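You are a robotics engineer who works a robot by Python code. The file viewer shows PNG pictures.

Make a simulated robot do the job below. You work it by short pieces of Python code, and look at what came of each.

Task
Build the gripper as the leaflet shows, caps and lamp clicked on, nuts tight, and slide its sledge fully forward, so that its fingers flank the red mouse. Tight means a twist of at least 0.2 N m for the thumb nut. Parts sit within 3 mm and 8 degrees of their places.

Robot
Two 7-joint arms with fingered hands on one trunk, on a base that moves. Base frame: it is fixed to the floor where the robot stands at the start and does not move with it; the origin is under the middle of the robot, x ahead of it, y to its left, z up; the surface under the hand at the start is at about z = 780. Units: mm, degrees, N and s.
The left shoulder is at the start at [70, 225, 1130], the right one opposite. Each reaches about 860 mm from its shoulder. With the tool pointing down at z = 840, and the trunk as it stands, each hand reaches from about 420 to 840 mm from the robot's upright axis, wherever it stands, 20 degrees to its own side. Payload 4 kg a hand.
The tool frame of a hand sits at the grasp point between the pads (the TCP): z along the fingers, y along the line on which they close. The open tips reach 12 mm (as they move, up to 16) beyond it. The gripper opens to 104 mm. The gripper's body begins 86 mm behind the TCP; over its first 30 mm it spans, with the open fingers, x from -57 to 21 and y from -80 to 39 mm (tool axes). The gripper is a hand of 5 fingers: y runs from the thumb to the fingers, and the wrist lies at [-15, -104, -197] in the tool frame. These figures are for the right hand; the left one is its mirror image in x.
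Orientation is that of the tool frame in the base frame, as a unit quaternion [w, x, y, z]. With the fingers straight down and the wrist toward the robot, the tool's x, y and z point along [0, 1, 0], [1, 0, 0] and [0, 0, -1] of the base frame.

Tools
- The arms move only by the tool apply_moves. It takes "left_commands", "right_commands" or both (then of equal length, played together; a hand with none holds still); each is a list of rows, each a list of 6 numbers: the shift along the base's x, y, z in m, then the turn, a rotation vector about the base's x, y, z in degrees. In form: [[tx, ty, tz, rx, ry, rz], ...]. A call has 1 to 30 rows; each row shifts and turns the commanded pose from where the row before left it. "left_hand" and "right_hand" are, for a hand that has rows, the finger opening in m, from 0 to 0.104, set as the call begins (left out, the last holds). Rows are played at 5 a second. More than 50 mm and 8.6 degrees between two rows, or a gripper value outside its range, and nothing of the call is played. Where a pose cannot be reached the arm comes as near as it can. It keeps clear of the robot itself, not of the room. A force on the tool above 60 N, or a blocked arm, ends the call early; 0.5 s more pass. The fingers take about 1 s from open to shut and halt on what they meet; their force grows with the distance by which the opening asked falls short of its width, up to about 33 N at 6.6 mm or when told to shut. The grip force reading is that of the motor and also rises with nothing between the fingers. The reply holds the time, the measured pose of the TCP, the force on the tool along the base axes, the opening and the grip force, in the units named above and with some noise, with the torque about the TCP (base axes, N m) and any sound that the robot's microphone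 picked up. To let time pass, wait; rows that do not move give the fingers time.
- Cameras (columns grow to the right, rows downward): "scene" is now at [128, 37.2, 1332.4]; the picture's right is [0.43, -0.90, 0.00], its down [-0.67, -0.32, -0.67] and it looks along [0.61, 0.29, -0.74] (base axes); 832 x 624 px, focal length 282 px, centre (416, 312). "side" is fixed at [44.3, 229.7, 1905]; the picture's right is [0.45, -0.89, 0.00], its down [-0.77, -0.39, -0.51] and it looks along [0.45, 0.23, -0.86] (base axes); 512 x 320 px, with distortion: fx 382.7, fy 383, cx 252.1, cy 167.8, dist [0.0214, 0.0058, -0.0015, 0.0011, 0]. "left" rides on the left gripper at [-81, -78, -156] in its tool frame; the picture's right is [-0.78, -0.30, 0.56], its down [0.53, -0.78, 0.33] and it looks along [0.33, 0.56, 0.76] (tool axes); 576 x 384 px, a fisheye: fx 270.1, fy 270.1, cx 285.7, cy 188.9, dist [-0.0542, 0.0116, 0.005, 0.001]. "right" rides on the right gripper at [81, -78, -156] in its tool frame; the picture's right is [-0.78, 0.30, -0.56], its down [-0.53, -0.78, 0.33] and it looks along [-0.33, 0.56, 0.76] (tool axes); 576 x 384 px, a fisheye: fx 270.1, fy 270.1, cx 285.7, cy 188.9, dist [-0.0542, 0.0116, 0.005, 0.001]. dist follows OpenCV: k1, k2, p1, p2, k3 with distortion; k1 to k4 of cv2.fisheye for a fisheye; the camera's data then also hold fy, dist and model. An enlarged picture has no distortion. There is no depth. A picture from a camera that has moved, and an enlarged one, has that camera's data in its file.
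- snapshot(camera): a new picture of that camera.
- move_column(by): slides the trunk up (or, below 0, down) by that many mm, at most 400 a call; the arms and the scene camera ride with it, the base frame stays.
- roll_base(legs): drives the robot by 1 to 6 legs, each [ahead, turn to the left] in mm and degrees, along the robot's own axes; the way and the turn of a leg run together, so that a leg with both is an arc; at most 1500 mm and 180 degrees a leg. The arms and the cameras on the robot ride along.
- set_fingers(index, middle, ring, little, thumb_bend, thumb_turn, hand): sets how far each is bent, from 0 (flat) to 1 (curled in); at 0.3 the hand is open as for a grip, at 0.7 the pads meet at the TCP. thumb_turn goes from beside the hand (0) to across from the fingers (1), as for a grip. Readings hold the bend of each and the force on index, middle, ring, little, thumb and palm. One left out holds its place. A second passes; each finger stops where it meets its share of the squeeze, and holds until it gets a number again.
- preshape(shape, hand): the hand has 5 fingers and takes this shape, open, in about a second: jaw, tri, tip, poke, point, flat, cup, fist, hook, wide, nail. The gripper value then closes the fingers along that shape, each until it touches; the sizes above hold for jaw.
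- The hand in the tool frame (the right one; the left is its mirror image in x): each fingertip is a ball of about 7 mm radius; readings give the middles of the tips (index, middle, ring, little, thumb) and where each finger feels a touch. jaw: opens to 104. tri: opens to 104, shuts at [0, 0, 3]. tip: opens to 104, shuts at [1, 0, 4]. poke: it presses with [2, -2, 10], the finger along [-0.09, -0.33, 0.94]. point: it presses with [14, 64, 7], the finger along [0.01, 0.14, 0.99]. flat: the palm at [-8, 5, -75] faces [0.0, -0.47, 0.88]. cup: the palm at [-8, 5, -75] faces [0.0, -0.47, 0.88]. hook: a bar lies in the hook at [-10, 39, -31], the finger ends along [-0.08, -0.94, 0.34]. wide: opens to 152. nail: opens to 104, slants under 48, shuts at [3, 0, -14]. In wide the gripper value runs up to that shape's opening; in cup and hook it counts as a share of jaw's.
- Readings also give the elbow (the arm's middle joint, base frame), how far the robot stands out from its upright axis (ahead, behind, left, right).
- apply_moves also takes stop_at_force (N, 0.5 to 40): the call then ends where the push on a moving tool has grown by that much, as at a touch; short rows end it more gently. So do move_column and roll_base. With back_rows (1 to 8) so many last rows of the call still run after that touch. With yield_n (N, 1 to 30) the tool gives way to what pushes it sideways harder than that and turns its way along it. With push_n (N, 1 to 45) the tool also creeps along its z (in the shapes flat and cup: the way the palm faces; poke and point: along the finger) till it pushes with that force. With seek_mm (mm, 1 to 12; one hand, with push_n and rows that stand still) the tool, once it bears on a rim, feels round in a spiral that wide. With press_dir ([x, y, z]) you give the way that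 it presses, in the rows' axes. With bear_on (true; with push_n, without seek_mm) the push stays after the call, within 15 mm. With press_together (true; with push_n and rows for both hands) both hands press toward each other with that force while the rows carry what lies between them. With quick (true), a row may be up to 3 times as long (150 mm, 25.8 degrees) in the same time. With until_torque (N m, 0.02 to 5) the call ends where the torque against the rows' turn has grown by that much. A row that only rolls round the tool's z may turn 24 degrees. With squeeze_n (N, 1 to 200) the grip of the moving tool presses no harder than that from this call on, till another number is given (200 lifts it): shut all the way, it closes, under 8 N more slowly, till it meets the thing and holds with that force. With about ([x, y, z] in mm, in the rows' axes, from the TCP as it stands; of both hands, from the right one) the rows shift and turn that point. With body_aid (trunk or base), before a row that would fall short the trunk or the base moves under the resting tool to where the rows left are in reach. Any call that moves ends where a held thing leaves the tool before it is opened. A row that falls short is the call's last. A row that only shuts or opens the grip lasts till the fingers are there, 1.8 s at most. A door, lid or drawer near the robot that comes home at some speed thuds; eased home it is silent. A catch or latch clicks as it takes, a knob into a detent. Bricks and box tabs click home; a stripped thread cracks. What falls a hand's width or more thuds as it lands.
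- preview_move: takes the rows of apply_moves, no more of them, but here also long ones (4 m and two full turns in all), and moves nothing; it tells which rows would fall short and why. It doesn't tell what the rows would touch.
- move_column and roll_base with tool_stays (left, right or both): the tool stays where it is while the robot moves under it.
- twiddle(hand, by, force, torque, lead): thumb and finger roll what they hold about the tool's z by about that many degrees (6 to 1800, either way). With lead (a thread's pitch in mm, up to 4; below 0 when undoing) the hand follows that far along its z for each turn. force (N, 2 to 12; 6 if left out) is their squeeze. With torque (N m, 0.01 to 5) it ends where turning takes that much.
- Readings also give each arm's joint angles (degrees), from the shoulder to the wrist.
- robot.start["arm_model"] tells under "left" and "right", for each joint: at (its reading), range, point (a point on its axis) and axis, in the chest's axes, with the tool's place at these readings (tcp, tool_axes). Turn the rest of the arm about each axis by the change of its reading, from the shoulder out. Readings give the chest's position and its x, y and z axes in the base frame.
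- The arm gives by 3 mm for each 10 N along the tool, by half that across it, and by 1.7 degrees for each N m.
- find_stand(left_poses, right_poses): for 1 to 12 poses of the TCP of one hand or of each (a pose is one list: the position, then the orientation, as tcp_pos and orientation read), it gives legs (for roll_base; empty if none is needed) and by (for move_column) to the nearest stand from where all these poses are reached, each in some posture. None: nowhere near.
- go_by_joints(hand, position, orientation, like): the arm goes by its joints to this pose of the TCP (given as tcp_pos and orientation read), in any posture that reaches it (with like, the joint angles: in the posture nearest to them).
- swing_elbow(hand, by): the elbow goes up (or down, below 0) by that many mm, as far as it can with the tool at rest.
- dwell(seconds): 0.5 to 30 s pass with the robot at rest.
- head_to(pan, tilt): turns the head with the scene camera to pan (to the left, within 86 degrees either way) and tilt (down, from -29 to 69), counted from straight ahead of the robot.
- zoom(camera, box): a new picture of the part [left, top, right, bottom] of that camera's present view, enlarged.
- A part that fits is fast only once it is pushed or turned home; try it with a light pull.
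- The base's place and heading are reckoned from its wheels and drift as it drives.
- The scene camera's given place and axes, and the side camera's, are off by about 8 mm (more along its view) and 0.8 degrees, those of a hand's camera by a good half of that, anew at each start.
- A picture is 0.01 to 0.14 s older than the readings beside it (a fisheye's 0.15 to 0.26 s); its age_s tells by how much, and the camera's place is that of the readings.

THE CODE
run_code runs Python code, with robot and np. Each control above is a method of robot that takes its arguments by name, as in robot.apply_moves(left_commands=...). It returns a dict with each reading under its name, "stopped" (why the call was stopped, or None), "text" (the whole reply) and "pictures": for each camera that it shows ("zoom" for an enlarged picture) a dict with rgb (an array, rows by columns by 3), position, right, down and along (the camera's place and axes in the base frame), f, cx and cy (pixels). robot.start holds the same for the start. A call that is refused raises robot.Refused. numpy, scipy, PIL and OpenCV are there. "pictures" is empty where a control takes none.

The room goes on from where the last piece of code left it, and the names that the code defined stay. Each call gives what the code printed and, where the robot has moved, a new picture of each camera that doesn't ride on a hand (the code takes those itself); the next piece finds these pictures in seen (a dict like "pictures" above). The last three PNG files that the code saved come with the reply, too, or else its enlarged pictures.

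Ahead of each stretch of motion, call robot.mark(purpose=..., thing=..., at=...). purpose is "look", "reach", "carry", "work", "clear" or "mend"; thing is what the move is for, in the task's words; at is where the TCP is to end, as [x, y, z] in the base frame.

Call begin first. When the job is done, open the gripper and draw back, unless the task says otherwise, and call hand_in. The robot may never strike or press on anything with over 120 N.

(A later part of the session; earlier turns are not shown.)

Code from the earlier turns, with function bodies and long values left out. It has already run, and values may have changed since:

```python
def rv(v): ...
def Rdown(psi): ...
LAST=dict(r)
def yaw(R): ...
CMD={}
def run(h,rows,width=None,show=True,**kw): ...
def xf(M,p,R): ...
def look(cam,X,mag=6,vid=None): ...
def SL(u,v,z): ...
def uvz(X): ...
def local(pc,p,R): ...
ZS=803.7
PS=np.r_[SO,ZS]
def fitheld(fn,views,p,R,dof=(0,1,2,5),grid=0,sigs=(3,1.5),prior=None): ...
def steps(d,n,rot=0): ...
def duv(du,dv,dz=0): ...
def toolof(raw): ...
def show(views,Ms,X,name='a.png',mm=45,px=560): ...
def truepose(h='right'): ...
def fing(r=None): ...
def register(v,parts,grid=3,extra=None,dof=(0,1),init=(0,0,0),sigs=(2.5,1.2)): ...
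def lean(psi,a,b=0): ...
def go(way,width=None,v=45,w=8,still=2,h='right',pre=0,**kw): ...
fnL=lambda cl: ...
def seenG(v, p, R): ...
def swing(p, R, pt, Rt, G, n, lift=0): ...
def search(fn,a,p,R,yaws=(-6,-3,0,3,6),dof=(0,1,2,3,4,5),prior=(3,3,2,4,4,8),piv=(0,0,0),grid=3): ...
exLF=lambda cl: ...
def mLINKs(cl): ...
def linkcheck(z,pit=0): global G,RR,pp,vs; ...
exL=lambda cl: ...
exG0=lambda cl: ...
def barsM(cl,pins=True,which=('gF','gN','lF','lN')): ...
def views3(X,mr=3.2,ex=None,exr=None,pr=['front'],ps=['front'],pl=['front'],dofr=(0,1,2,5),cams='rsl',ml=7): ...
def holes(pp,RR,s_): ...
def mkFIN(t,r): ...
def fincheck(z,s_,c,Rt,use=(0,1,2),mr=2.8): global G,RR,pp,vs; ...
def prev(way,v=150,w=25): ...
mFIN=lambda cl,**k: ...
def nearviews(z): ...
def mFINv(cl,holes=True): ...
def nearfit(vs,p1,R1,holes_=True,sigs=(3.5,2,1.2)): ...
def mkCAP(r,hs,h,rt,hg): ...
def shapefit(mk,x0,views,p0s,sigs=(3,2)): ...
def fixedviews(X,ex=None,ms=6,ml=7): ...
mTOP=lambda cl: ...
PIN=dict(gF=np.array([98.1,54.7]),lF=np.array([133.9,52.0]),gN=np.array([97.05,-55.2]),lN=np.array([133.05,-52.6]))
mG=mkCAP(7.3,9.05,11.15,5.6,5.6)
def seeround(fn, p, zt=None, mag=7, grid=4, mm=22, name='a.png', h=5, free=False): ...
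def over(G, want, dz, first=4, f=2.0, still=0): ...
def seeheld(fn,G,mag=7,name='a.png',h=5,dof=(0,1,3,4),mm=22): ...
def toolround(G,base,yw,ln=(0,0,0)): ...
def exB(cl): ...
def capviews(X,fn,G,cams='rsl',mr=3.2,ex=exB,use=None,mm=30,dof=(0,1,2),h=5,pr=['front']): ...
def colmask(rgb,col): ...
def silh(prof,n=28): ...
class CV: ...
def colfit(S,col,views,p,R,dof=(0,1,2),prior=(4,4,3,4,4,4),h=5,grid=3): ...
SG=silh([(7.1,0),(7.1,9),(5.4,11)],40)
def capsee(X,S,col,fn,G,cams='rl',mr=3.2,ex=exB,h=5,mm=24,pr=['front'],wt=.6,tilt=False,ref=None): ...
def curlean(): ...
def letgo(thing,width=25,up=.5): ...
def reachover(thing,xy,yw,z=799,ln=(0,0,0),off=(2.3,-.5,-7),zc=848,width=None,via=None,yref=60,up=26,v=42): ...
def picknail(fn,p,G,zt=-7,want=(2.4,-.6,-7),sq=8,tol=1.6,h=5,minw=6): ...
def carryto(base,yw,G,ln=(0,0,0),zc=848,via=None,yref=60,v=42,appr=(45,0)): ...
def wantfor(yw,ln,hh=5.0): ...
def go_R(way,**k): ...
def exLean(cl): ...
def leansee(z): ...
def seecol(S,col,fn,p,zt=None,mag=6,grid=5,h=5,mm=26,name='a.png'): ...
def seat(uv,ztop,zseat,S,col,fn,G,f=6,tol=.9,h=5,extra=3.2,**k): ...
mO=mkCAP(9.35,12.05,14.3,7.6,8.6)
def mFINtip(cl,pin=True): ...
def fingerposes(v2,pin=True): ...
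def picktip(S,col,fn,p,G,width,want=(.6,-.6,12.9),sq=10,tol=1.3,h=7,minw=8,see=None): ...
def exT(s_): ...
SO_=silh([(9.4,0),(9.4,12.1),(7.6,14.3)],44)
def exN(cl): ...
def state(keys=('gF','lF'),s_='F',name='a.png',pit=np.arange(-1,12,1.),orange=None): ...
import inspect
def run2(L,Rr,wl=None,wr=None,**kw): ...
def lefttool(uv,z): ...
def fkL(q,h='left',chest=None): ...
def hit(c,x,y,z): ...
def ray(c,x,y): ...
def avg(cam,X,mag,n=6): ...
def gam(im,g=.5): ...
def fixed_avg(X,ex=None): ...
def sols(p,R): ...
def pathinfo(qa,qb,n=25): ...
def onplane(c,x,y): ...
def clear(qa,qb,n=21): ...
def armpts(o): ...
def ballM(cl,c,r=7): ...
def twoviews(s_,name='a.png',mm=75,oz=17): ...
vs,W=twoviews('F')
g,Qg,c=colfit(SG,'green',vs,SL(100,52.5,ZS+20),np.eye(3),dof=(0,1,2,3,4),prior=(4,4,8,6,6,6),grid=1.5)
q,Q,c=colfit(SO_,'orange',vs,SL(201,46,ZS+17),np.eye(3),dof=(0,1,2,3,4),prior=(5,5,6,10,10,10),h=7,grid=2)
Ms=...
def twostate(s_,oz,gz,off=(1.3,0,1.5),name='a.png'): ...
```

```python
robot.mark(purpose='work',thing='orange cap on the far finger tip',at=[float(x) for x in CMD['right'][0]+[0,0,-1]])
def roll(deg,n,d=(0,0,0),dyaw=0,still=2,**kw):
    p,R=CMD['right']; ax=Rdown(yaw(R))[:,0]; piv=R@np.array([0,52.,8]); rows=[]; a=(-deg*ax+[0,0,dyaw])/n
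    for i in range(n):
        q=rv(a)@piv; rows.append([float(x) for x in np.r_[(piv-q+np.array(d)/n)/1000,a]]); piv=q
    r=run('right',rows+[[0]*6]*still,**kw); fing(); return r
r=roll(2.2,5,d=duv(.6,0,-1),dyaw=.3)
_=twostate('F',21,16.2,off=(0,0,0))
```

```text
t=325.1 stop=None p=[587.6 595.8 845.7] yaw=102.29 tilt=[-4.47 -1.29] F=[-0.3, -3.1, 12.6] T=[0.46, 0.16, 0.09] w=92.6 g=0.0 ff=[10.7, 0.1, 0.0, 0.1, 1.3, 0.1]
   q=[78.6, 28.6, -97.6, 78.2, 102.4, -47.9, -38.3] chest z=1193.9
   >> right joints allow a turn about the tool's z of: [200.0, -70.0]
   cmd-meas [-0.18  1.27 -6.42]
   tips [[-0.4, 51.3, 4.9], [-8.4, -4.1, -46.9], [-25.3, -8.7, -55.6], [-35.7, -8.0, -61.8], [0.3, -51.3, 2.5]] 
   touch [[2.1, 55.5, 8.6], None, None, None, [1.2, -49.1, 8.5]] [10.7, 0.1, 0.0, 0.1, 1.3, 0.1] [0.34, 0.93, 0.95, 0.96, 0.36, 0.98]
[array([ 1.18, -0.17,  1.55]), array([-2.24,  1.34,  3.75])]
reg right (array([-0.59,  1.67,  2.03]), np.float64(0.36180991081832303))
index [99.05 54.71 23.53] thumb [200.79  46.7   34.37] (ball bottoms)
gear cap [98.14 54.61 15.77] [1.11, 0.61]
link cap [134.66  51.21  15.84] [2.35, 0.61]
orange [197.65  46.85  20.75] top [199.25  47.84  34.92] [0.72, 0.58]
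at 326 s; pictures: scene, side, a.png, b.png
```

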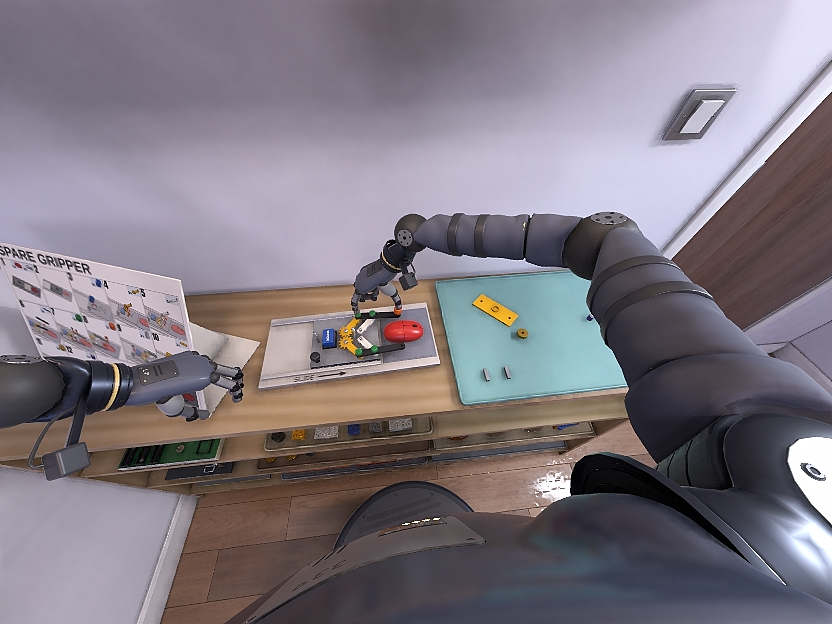

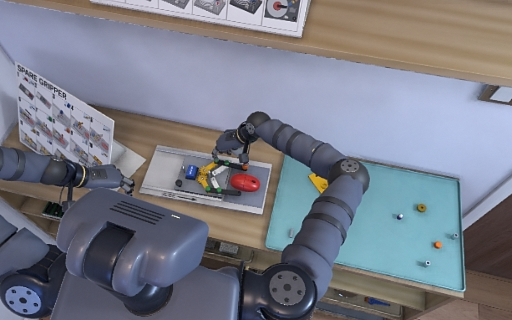

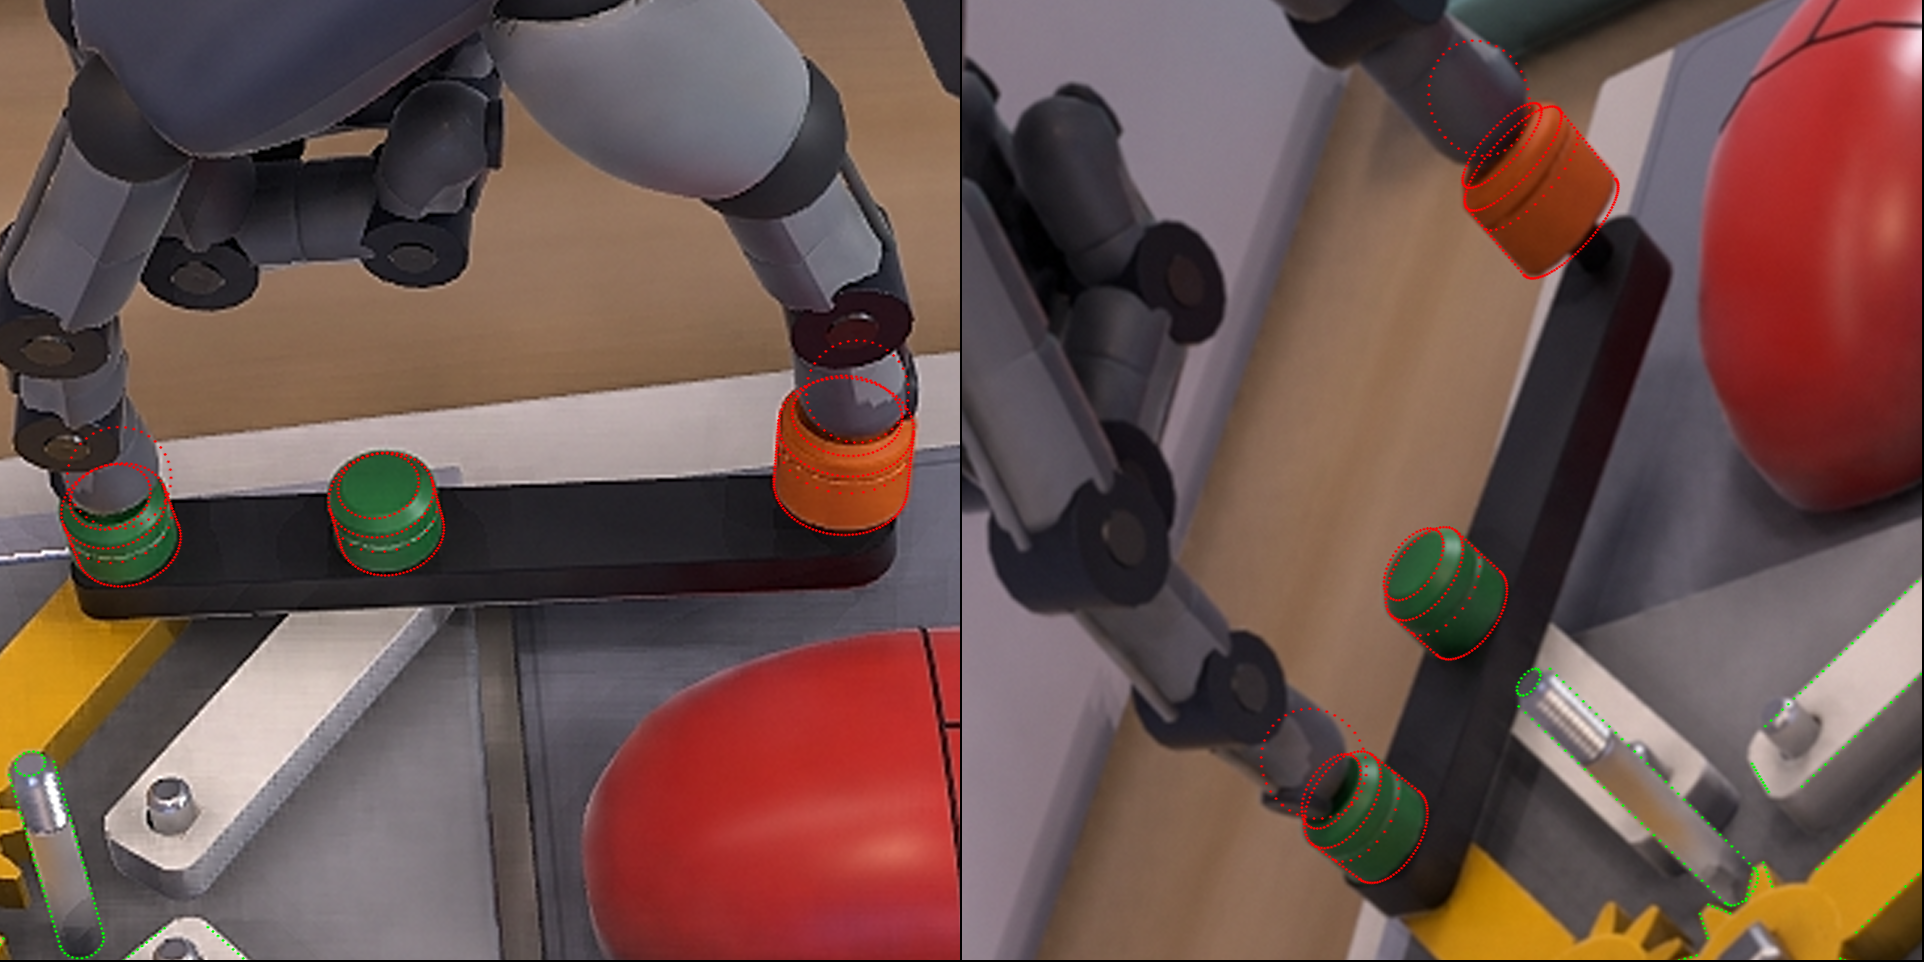

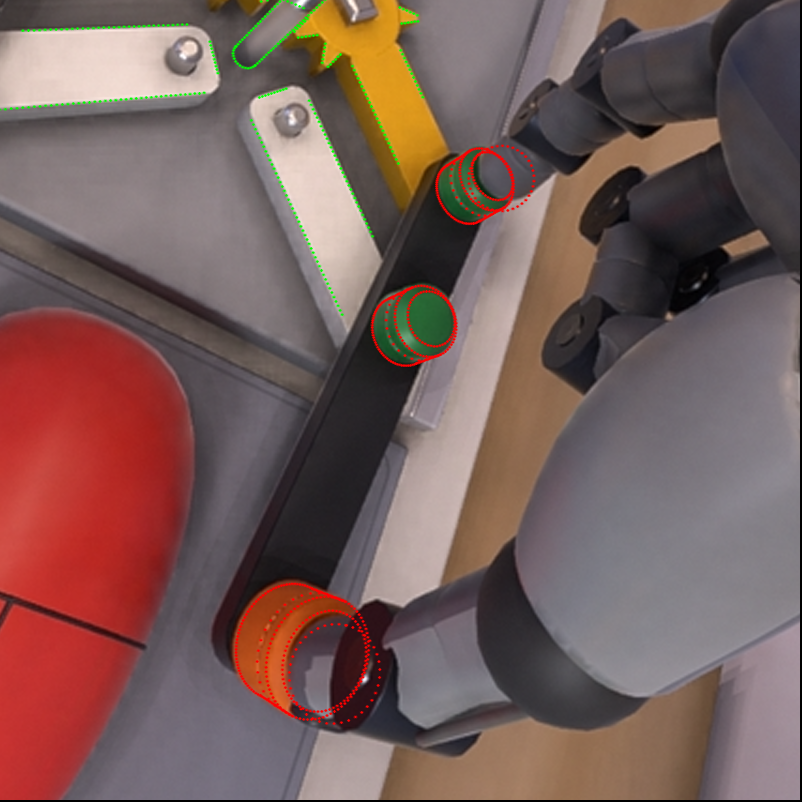

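```python
r=roll(2.0,5,d=duv(-1.2,0,-.6),dyaw=-.4)
_=twostate('F',18,16.2,off=(0,0,0))
```

```text
t=328.1 stop=None p=[586.9 597.7 845.2] yaw=101.58 tilt=[-2.67 -0.96] F=[0.2, -0.5, 16.0] T=[0.23, 0.1, 0.0] w=86.0 g=0.0 ff=[10.1, 0.1, 0.1, 0.0, 5.7, 0.1]
   q=[77.7, 29.4, -96.8, 78.8, 102.6, -46.4, -38.6] chest z=1193.9
   >> right joints allow a turn about the tool's z of: [210.0, -80.0]
   cmd-meas [-0.07  0.03 -8.31]
   tips [[0.0, 49.4, 4.6], [-8.4, -4.1, -46.9], [-25.3, -8.7, -55.6], [-35.7, -8.0, -61.8], [0.3, -51.3, 2.5]] 
   touch [[3.2, 55.2, 10.1], None, None, None, [1.4, -52.3, 8.5]] [10.1, 0.1, 0.1, 0.0, 5.7, 0.1] [0.37, 0.93, 0.95, 0.96, 0.37, 0.98]
[array([ 1.09, -0.21,  1.55]), array([-2.05,  1.28,  3.75])]
reg right (array([-0.88,  0.83,  2.41]), np.float64(0.36182865859692015))
index [99.42 54.09 25.76] thumb [199.51  45.53  33.02] (ball bottoms)
gear cap [98.01 54.35 15.82] [0.89, 0.59]
link cap [134.54  51.09  15.81] [2.77, 0.61]
orange [196.14  44.53  19.18] top [198.28  44.11  33.32] [45.43, 5.45]
at 328 s; pictures: scene, side, a.png, b.png
```

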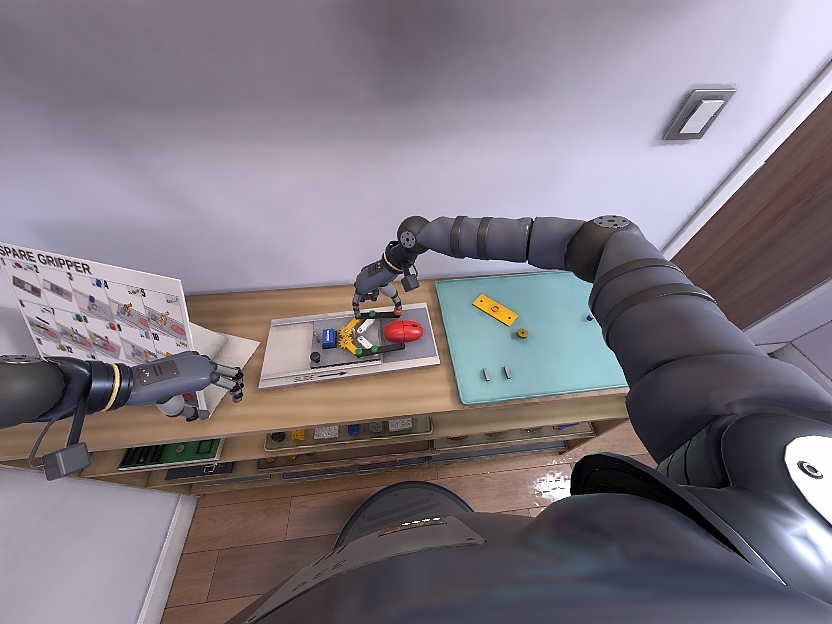

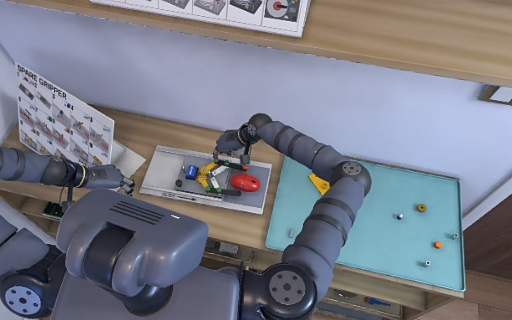

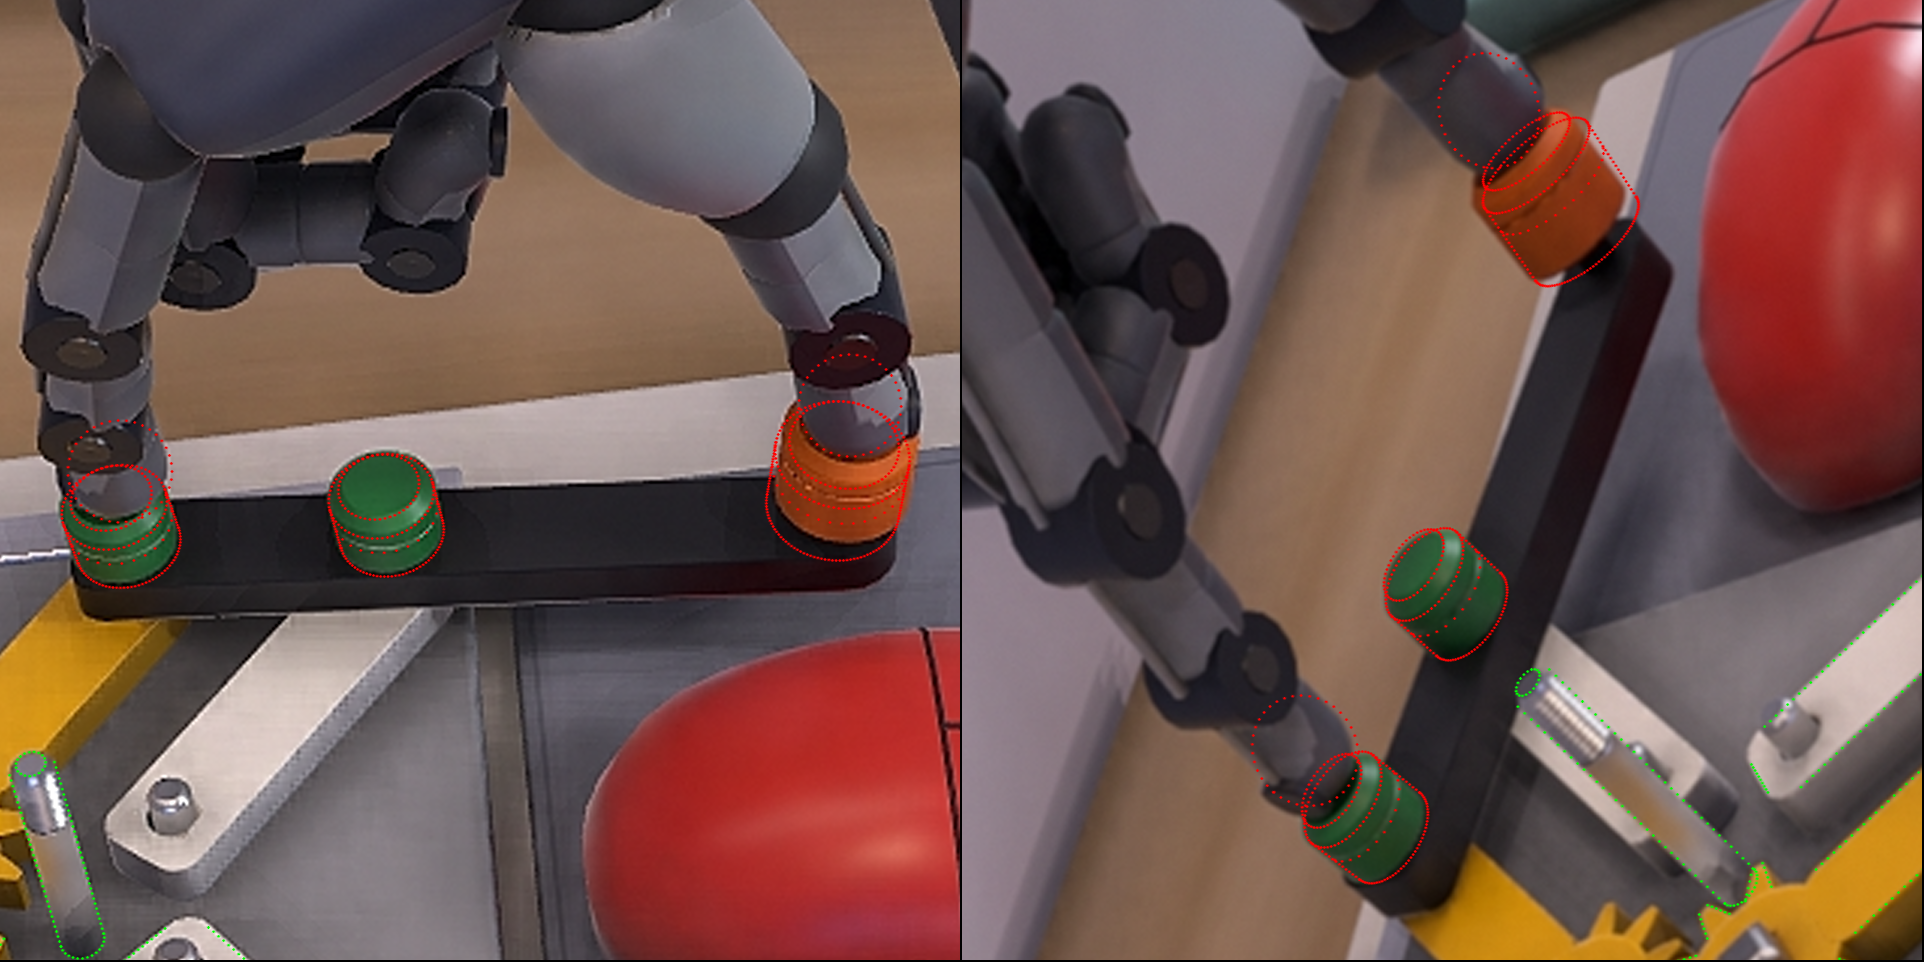

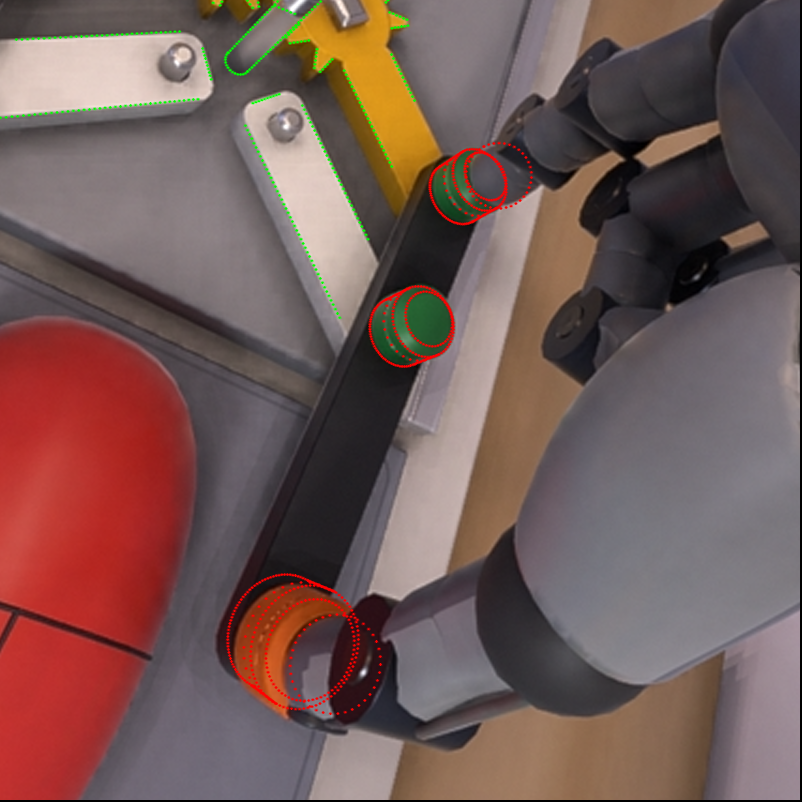

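```python
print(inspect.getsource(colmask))
mO=mkCAP(9.2,12.0,14.3,7.2,8.8)
def orangefit(s_,oz,name='a.png'):
    sg=1 if s_=='F' else -1; X=SL(160,35*sg,ZS+20)
    ex=exN if s_=='F' else None
    vs=[register(avg('scene',X,6,3),['front'],extra=ex,init=(1.15,-.25,1.55),grid=.5),register(avg('left',X,7,3),['front'],extra=ex,init=(0,.9,3.75),grid=.5)]; print([v[3] for v in vs])
    p=SL(198,46.5 if sg>0 else -48,ZS+oz); R=np.eye(3)
    fn=lambda cl:(lambda m:m[(m[:,2]<10)|((m[:,0]*cl[0]+m[:,1]*cl[1])>0)])(mO(cl))
    p,R,Ms=fitheld(fn,vs,p,R,dof=(0,1,2),grid=2,sigs=(3,2)); p,R,Ms=fitheld(fn,vs,p,R,dof=(0,1,2,3,4),sigs=(2,1.2),prior=(4,4,4,12,12,12))
    print('base',uvz(p)-[0,0,ZS],'top',uvz(p+14.3*R[:,2])-[0,0,ZS])
    vs=[(v[0],dict(v[1],rgb=gam(v[1]['rgb'],.6))) for v in vs]; show(vs,Ms,p+[0,0,4],mm=20,px=760,name=name); return p,R
_=orangefit('F',20)
```

```text
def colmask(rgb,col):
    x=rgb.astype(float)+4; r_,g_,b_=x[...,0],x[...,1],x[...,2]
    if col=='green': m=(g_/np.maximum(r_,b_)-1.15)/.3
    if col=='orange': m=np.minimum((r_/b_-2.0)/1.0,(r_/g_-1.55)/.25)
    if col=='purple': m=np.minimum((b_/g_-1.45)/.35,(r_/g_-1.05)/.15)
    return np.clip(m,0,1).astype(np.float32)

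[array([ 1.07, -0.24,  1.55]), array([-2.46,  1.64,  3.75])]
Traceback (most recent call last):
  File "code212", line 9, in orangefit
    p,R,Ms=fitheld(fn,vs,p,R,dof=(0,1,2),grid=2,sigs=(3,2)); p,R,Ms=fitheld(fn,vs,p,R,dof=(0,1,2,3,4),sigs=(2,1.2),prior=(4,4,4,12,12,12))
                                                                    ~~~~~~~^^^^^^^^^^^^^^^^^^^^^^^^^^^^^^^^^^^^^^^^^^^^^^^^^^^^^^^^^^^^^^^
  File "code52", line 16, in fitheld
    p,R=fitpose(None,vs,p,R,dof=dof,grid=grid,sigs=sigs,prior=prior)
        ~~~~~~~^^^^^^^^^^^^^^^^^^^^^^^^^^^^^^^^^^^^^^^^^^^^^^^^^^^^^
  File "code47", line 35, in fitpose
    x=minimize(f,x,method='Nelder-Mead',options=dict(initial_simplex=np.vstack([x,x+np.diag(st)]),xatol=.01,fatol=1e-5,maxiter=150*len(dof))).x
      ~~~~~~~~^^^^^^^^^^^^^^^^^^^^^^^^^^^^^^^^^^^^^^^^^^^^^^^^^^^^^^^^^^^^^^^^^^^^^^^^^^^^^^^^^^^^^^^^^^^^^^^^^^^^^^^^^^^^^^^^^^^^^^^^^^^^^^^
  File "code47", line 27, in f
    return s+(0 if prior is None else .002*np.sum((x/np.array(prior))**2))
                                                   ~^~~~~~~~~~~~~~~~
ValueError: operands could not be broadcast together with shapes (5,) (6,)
at 328 s; pictures: 1473_zoom.png, 1475_zoom.png, 1477_zoom.png
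```

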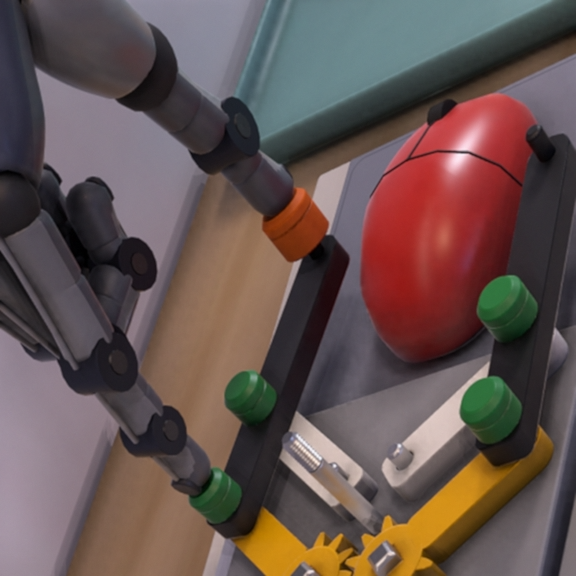

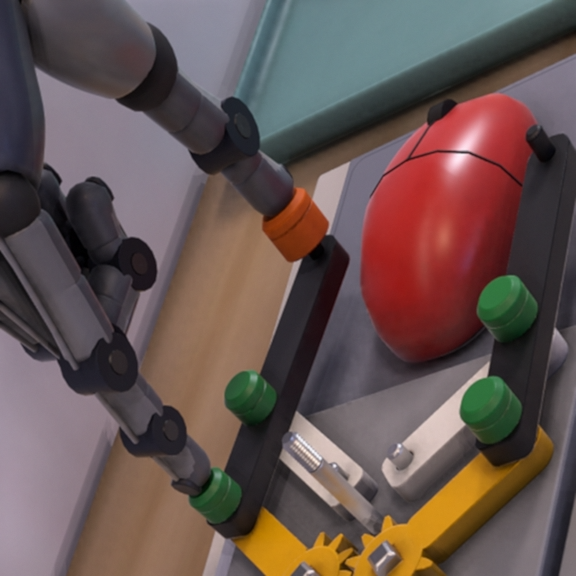

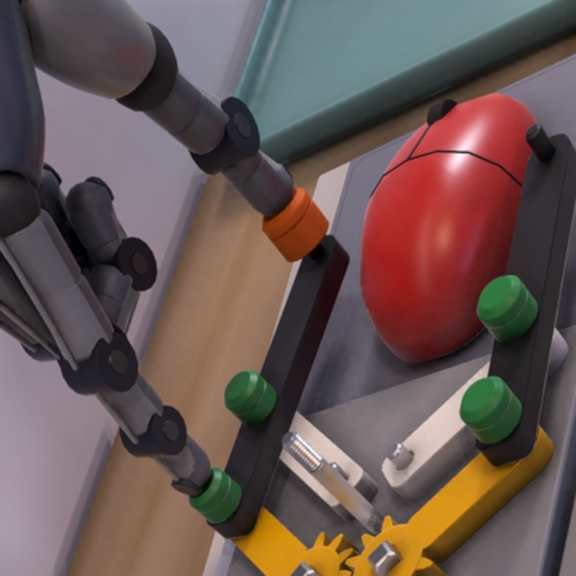

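```python
def orangefit(s_,oz,name='a.png'):
    sg=1 if s_=='F' else -1; X=SL(150,35*sg,ZS+20)
    ex=exN if s_=='F' else None
    vs=[register(avg('scene',X,6,3),['front'],extra=ex,init=(1.15,-.25,1.55),grid=1),register(avg('left',X,6,3),['front'],extra=ex,init=(-1,1,3.75),grid=2.5)]; print([v[3] for v in vs])
    p=SL(198,46.5 if sg>0 else -48,ZS+oz); R=np.eye(3)
    fn=lambda cl:(lambda m:m[(m[:,2]<10)|((m[:,0]*cl[0]+m[:,1]*cl[1])>0)])(mO(cl))
    p,R,Ms=fitheld(fn,vs,p,R,dof=(0,1,2),grid=2,sigs=(3,2)); p,R,Ms=fitheld(fn,vs,p,R,dof=(0,1,2,3,4),sigs=(2,1.2),prior=(4,4,4,12,12))
    print('base',uvz(p)-[0,0,ZS],'top',uvz(p+14.3*R[:,2])-[0,0,ZS])
    vs=[(v[0],dict(v[1],rgb=gam(v[1]['rgb'],.6))) for v in vs]; show(vs,Ms,p+[0,0,4],mm=20,px=760,name=name); return p,R
_=orangefit('F',20)
```

```text
[array([ 1.06, -0.23,  1.55]), array([-2.1 ,  1.4 ,  3.75])]
base [197.7   46.33  19.75] top [199.6   47.17  33.9 ]
at 328 s; pictures: a.png
```

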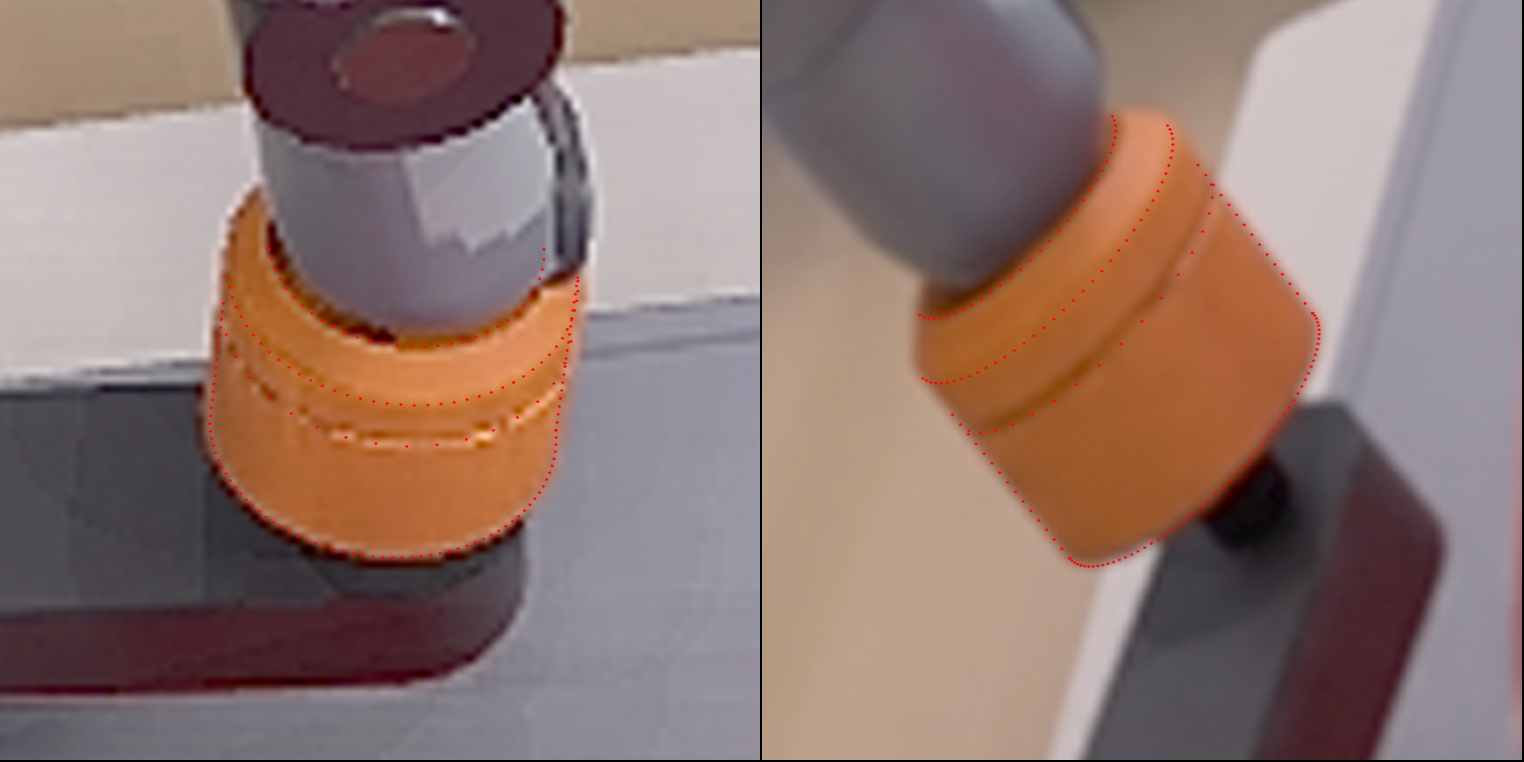

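```python
r=roll(.8,4,d=duv(-.7,0,-.3),dyaw=-.45,width=82.8)
_=orangefit('F',18)
```

```text
t=329.8 stop=None p=[586.2 596.3 843.6] yaw=101.47 tilt=[-1.53 -0.84] F=[0.4, -1.9, 14.3] T=[0.6, 0.15, -0.02] w=81.2 g=0.0 ff=[13.2, 0.0, 0.0, 0.0, 0.9, 0.0]
   q=[77.0, 30.1, -96.3, 79.3, 102.9, -45.4, -39.2] chest z=1193.9
   >> right joints allow a turn about the tool's z of: [210.0, -80.0]
   cmd-meas [ 0.07  1.87 -7.72]
   tips [[0.0, 49.4, 4.6], [-7.4, -2.9, -47.0], [-25.0, -6.8, -55.4], [-35.7, -8.0, -61.8], [0.1, -51.0, 2.4]] 
   touch [[3.2, 54.8, 10.2], None, None, None, [0.1, -53.3, 9.6]] [13.2, 0.0, 0.0, 0.0, 0.9, 0.0] [0.37, 0.93, 0.95, 0.96, 0.39, 0.98]
[array([ 1.19, -0.17,  1.55]), array([-2.26,  1.48,  3.75])]
base [197.27  46.39  17.58] top [199.41  46.    31.71]
at 330 s; pictures: scene, side, a.png
```

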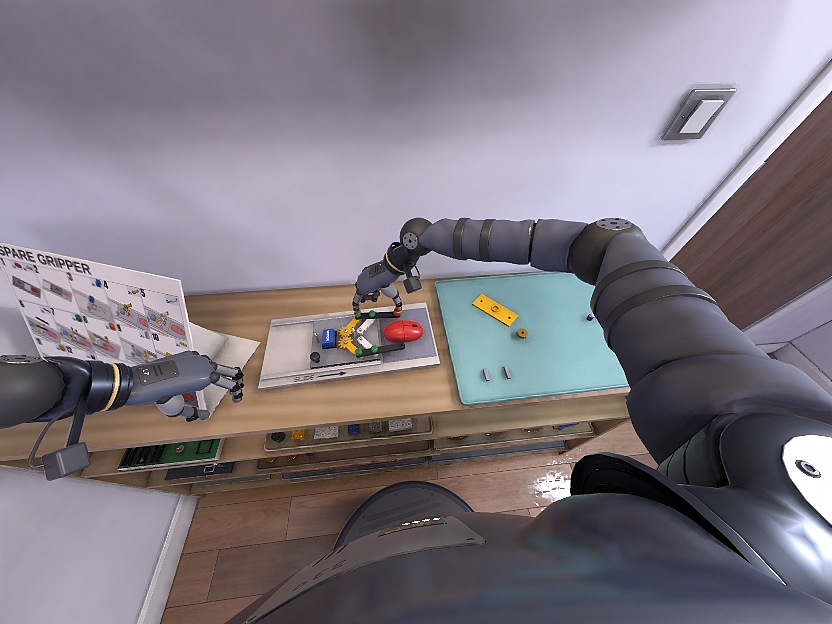

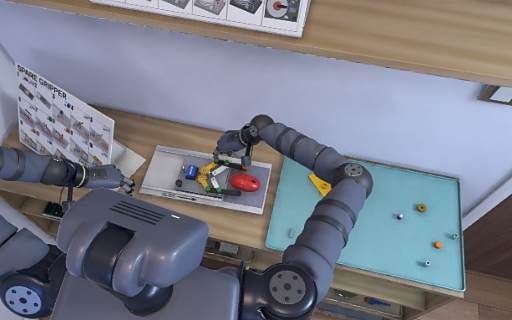

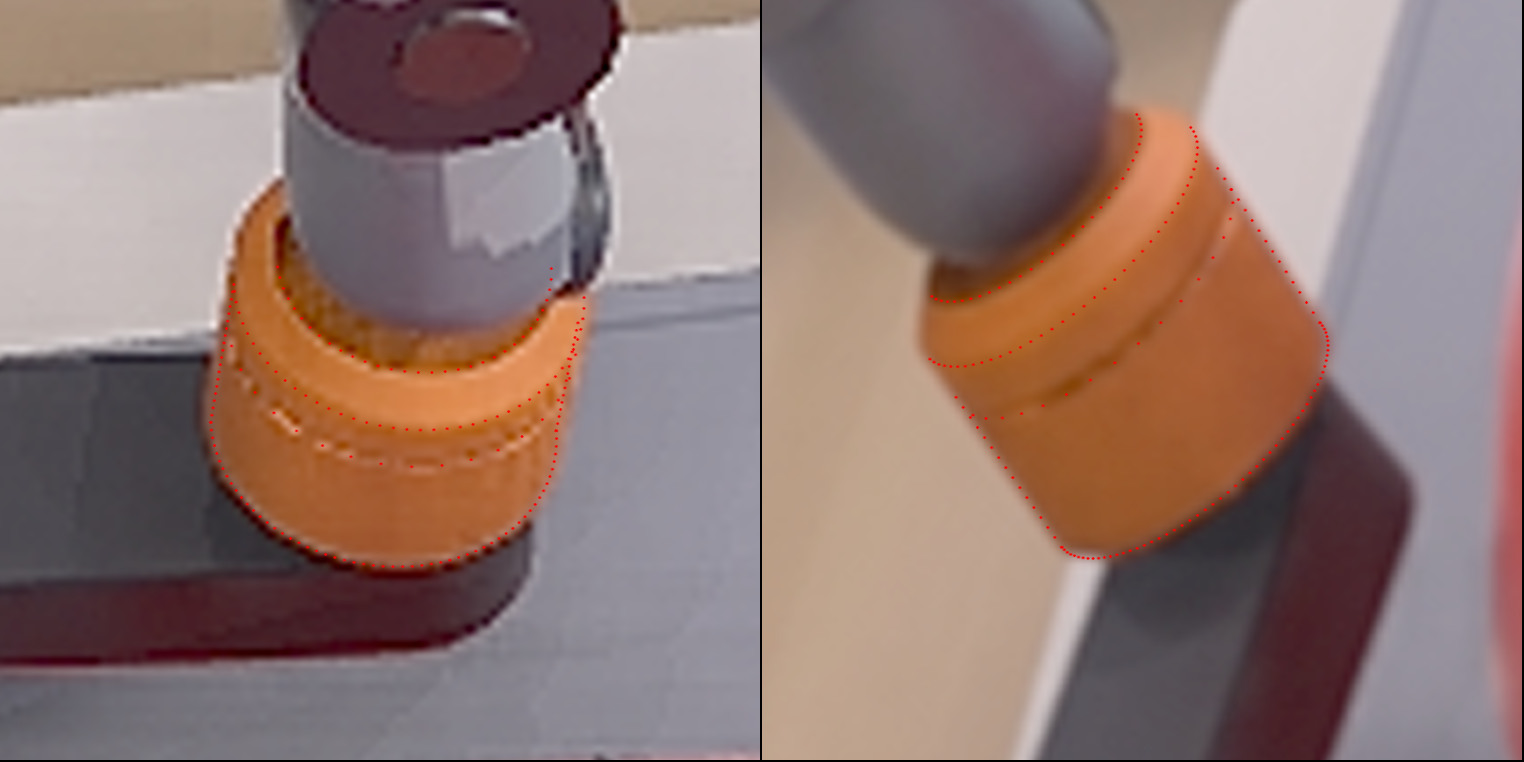

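```python
r=roll(0.01,2,d=duv(-1.2,0,0),width=77,still=1)
r=roll(1.6,4,d=duv(0,0,-.5))
_=orangefit('F',16)
```

```text
t=330.9 stop=None p=[585.3 600.  844.2] yaw=101.47 tilt=[-1.97 -1.  ] F=[1.9, -0.9, 14.6] T=[0.28, 0.08, -0.03] w=79.3 g=0.0 ff=[10.5, 0.0, 0.0, 0.1, 4.1, 0.0]
   q=[77.3, 29.6, -96.6, 79.2, 102.4, -45.6, -38.5] chest z=1193.9
   >> right joints allow a turn about the tool's z of: [210.0, -80.0]
   cmd-meas [ 0.64 -0.68 -8.33]
   tips [[-0.8, 46.3, 4.0], [-7.4, -2.9, -47.0], [-25.0, -6.8, -55.4], [-35.7, -8.0, -61.8], [0.6, -47.8, 2.9]] 
   touch [[1.8, 51.6, 10.0], None, None, None, [0.2, -53.5, 11.1]] [10.5, 0.0, 0.0, 0.1, 4.1, 0.0] [0.39, 0.93, 0.95, 0.96, 0.39, 0.99]
t=332.8 stop=None p=[585.6 600.1 843.7] yaw=100.90 tilt=[-0.6  -0.98] F=[-0.9, 1.3, 16.6] T=[0.14, 0.09, 0.0] w=78.7 g=0.1 ff=[9.9, 0.1, 0.1, 0.0, 7.4, 0.0]
   q=[76.5, 30.4, -96.0, 79.8, 102.5, -44.3, -38.9] chest z=1193.1
   >> right joints allow a turn about the tool's z of: [20.0, -80.0]
   >> heard: snap
   cmd-meas [ 0.4  -1.05 -9.78]
   tips [[0.7, 46.2, 4.0], [-7.4, -2.9, -47.0], [-25.0, -6.8, -55.4], [-35.7, -8.0, -61.8], [-0.2, -47.4, 3.8]] 
   touch [[3.6, 51.0, 11.5], None, None, None, [1.4, -52.1, 10.3]] [9.9, 0.1, 0.1, 0.0, 7.4, 0.0] [0.4, 0.93, 0.95, 0.96, 0.39, 0.99]
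[array([ 1.17, -0.14,  1.55]), array([-2.11,  1.39,  3.75])]
base [197.72  46.82  14.41] top [197.78  46.27  28.7 ]
at 333 s; pictures: scene, side, a.png
```

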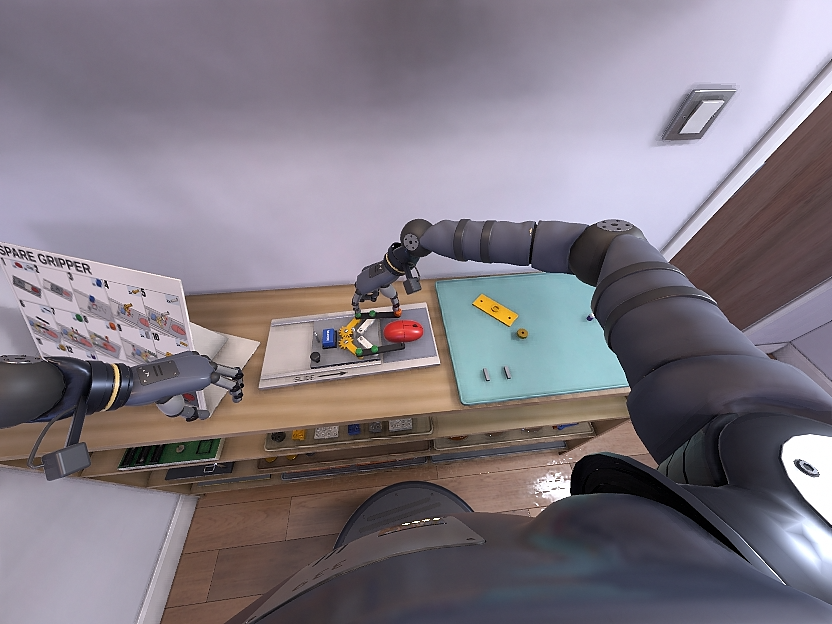

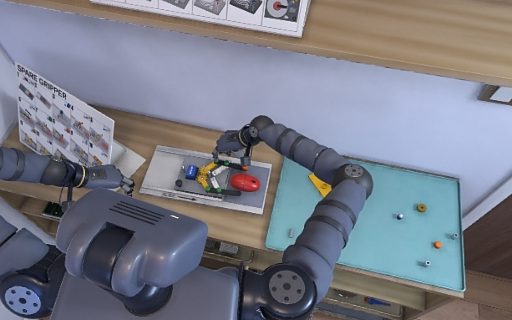

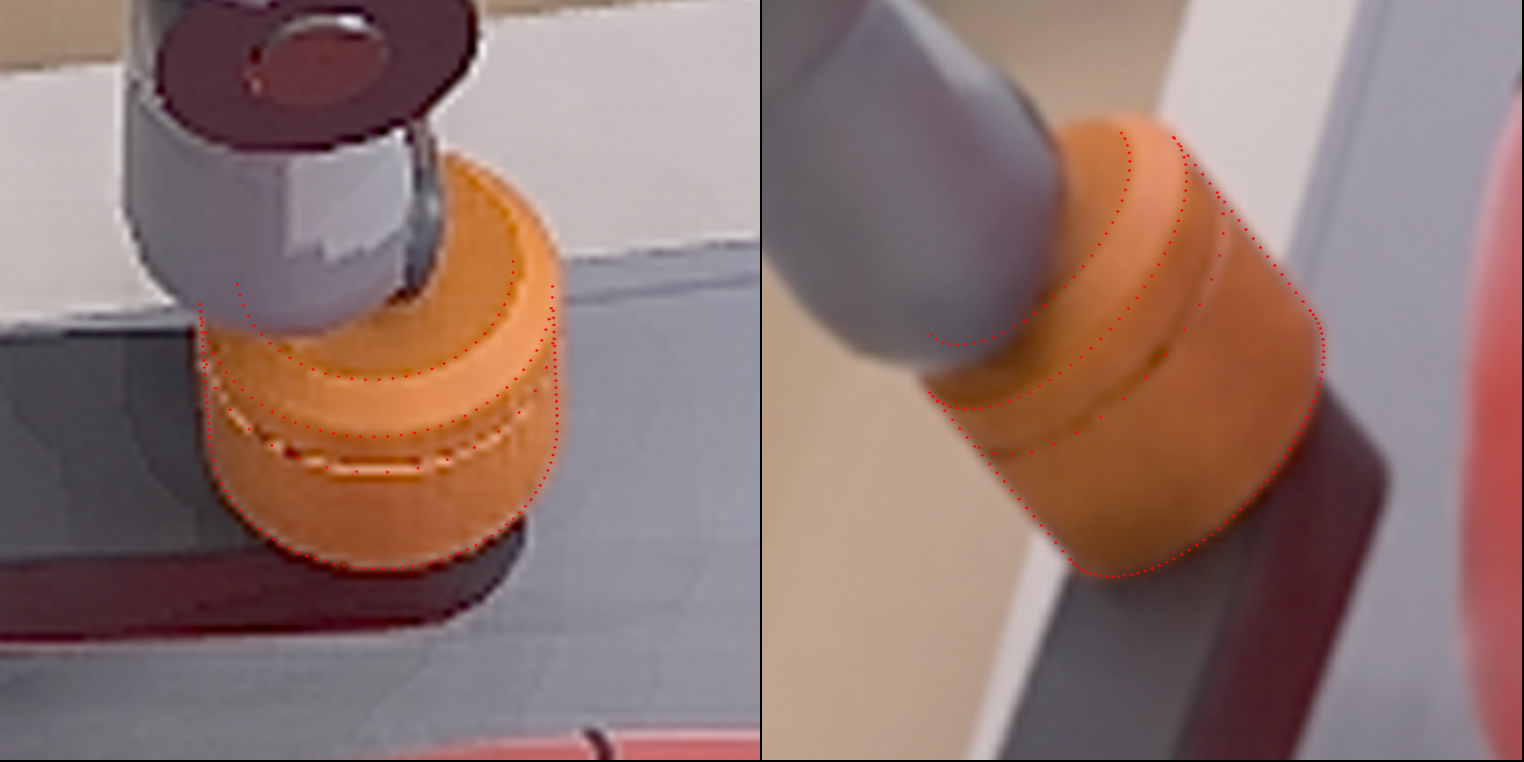

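```python
vs,W=twoviews('F'); Rt=truepose()[1]; nail=W[0]+Rt@np.array([0.5,5,7.5]); d=SL(134.4,51.2,0)-nail; d[2]=0; print(uvz(nail),uvz(SL(0,0,0)+d))
p0,R0=truepose(); y0,l0=curlean(); ln=lean(y0,0,5)
robot.mark(purpose='mend',thing='far link green cap, to make sure it is clicked',at=[float(x) for x in p0+d+[0,0,2]])
r=go([(p0+[0,0,7],y0,ln),(p0+d*.25+[0,0,13],y0,ln),(p0+d*.85+[0,0,13],y0,ln),(p0+d+[0,0,9],y0,ln)],v=14,w=2.5,still=1)
vs,W=twoviews('F'); nail=W[0]+truepose()[1]@np.array([0.5,5,7.5]); print('nail',uvz(nail)-[0,0,ZS])
_=twostate('F',15,16.1,off=(0,0,0))
```

```text
[array([ 1.17, -0.11,  1.55]), array([-2.36,  1.48,  3.75])]
reg right (array([-1.65,  1.41,  1.38]), np.float64(0.26564238945147167))
index [100.12  53.51  26.96] thumb [193.4   45.76  28.32] (ball bottoms)
[ 95.2   53.52 830.1 ] [39.2  -2.32  0.  ]
rows 7 wall 91
t=334.4 stop=None p=[592.7 560.9 851.9] yaw=101.25 tilt=[-4.95 -1.18] F=[-0.1, -0.4, -1.1] T=[-0.02, 0.01, 0.03] w=80.6 g=0.0 ff=[0.1, 0.0, 0.1, 0.0, 0.0, 0.0]
   q=[79.7, 34.7, -98.0, 83.6, 102.3, -48.1, -37.8] chest z=1192.0
   >> right joints allow a turn about the tool's z of: [200.0, -130.0]
   cmd-meas [-0.07  1.76  0.72]
[array([ 1.2 , -0.  ,  1.55]), array([-0.99,  0.57,  3.75])]
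reg right (array([-0.74, -1.79,  1.23]), np.float64(-0.02722020288672411))
index [136.94  48.29  30.83] thumb [227.39  42.03  40.93] (ball bottoms)
nail [132.6   48.18  29.91]
[array([ 1.2 , -0.  ,  1.55]), array([-0.99,  0.57,  3.75])]
reg right (array([-0.74, -1.76,  1.18]), np.float64(-0.02496151886316511))
index [136.98  48.28  30.87] thumb [227.43  42.01  40.98] (ball bottoms)
gear cap [99.72 53.53 16.2 ] [1.62, 0.6]
link cap [134.97  50.63  16.09] [1.78, 0.54]
orange [197.56  44.8   15.53] top [197.62  43.93  29.8 ] [27.55, 7.96]
at 334 s; pictures: scene, side, a.png, b.png
```

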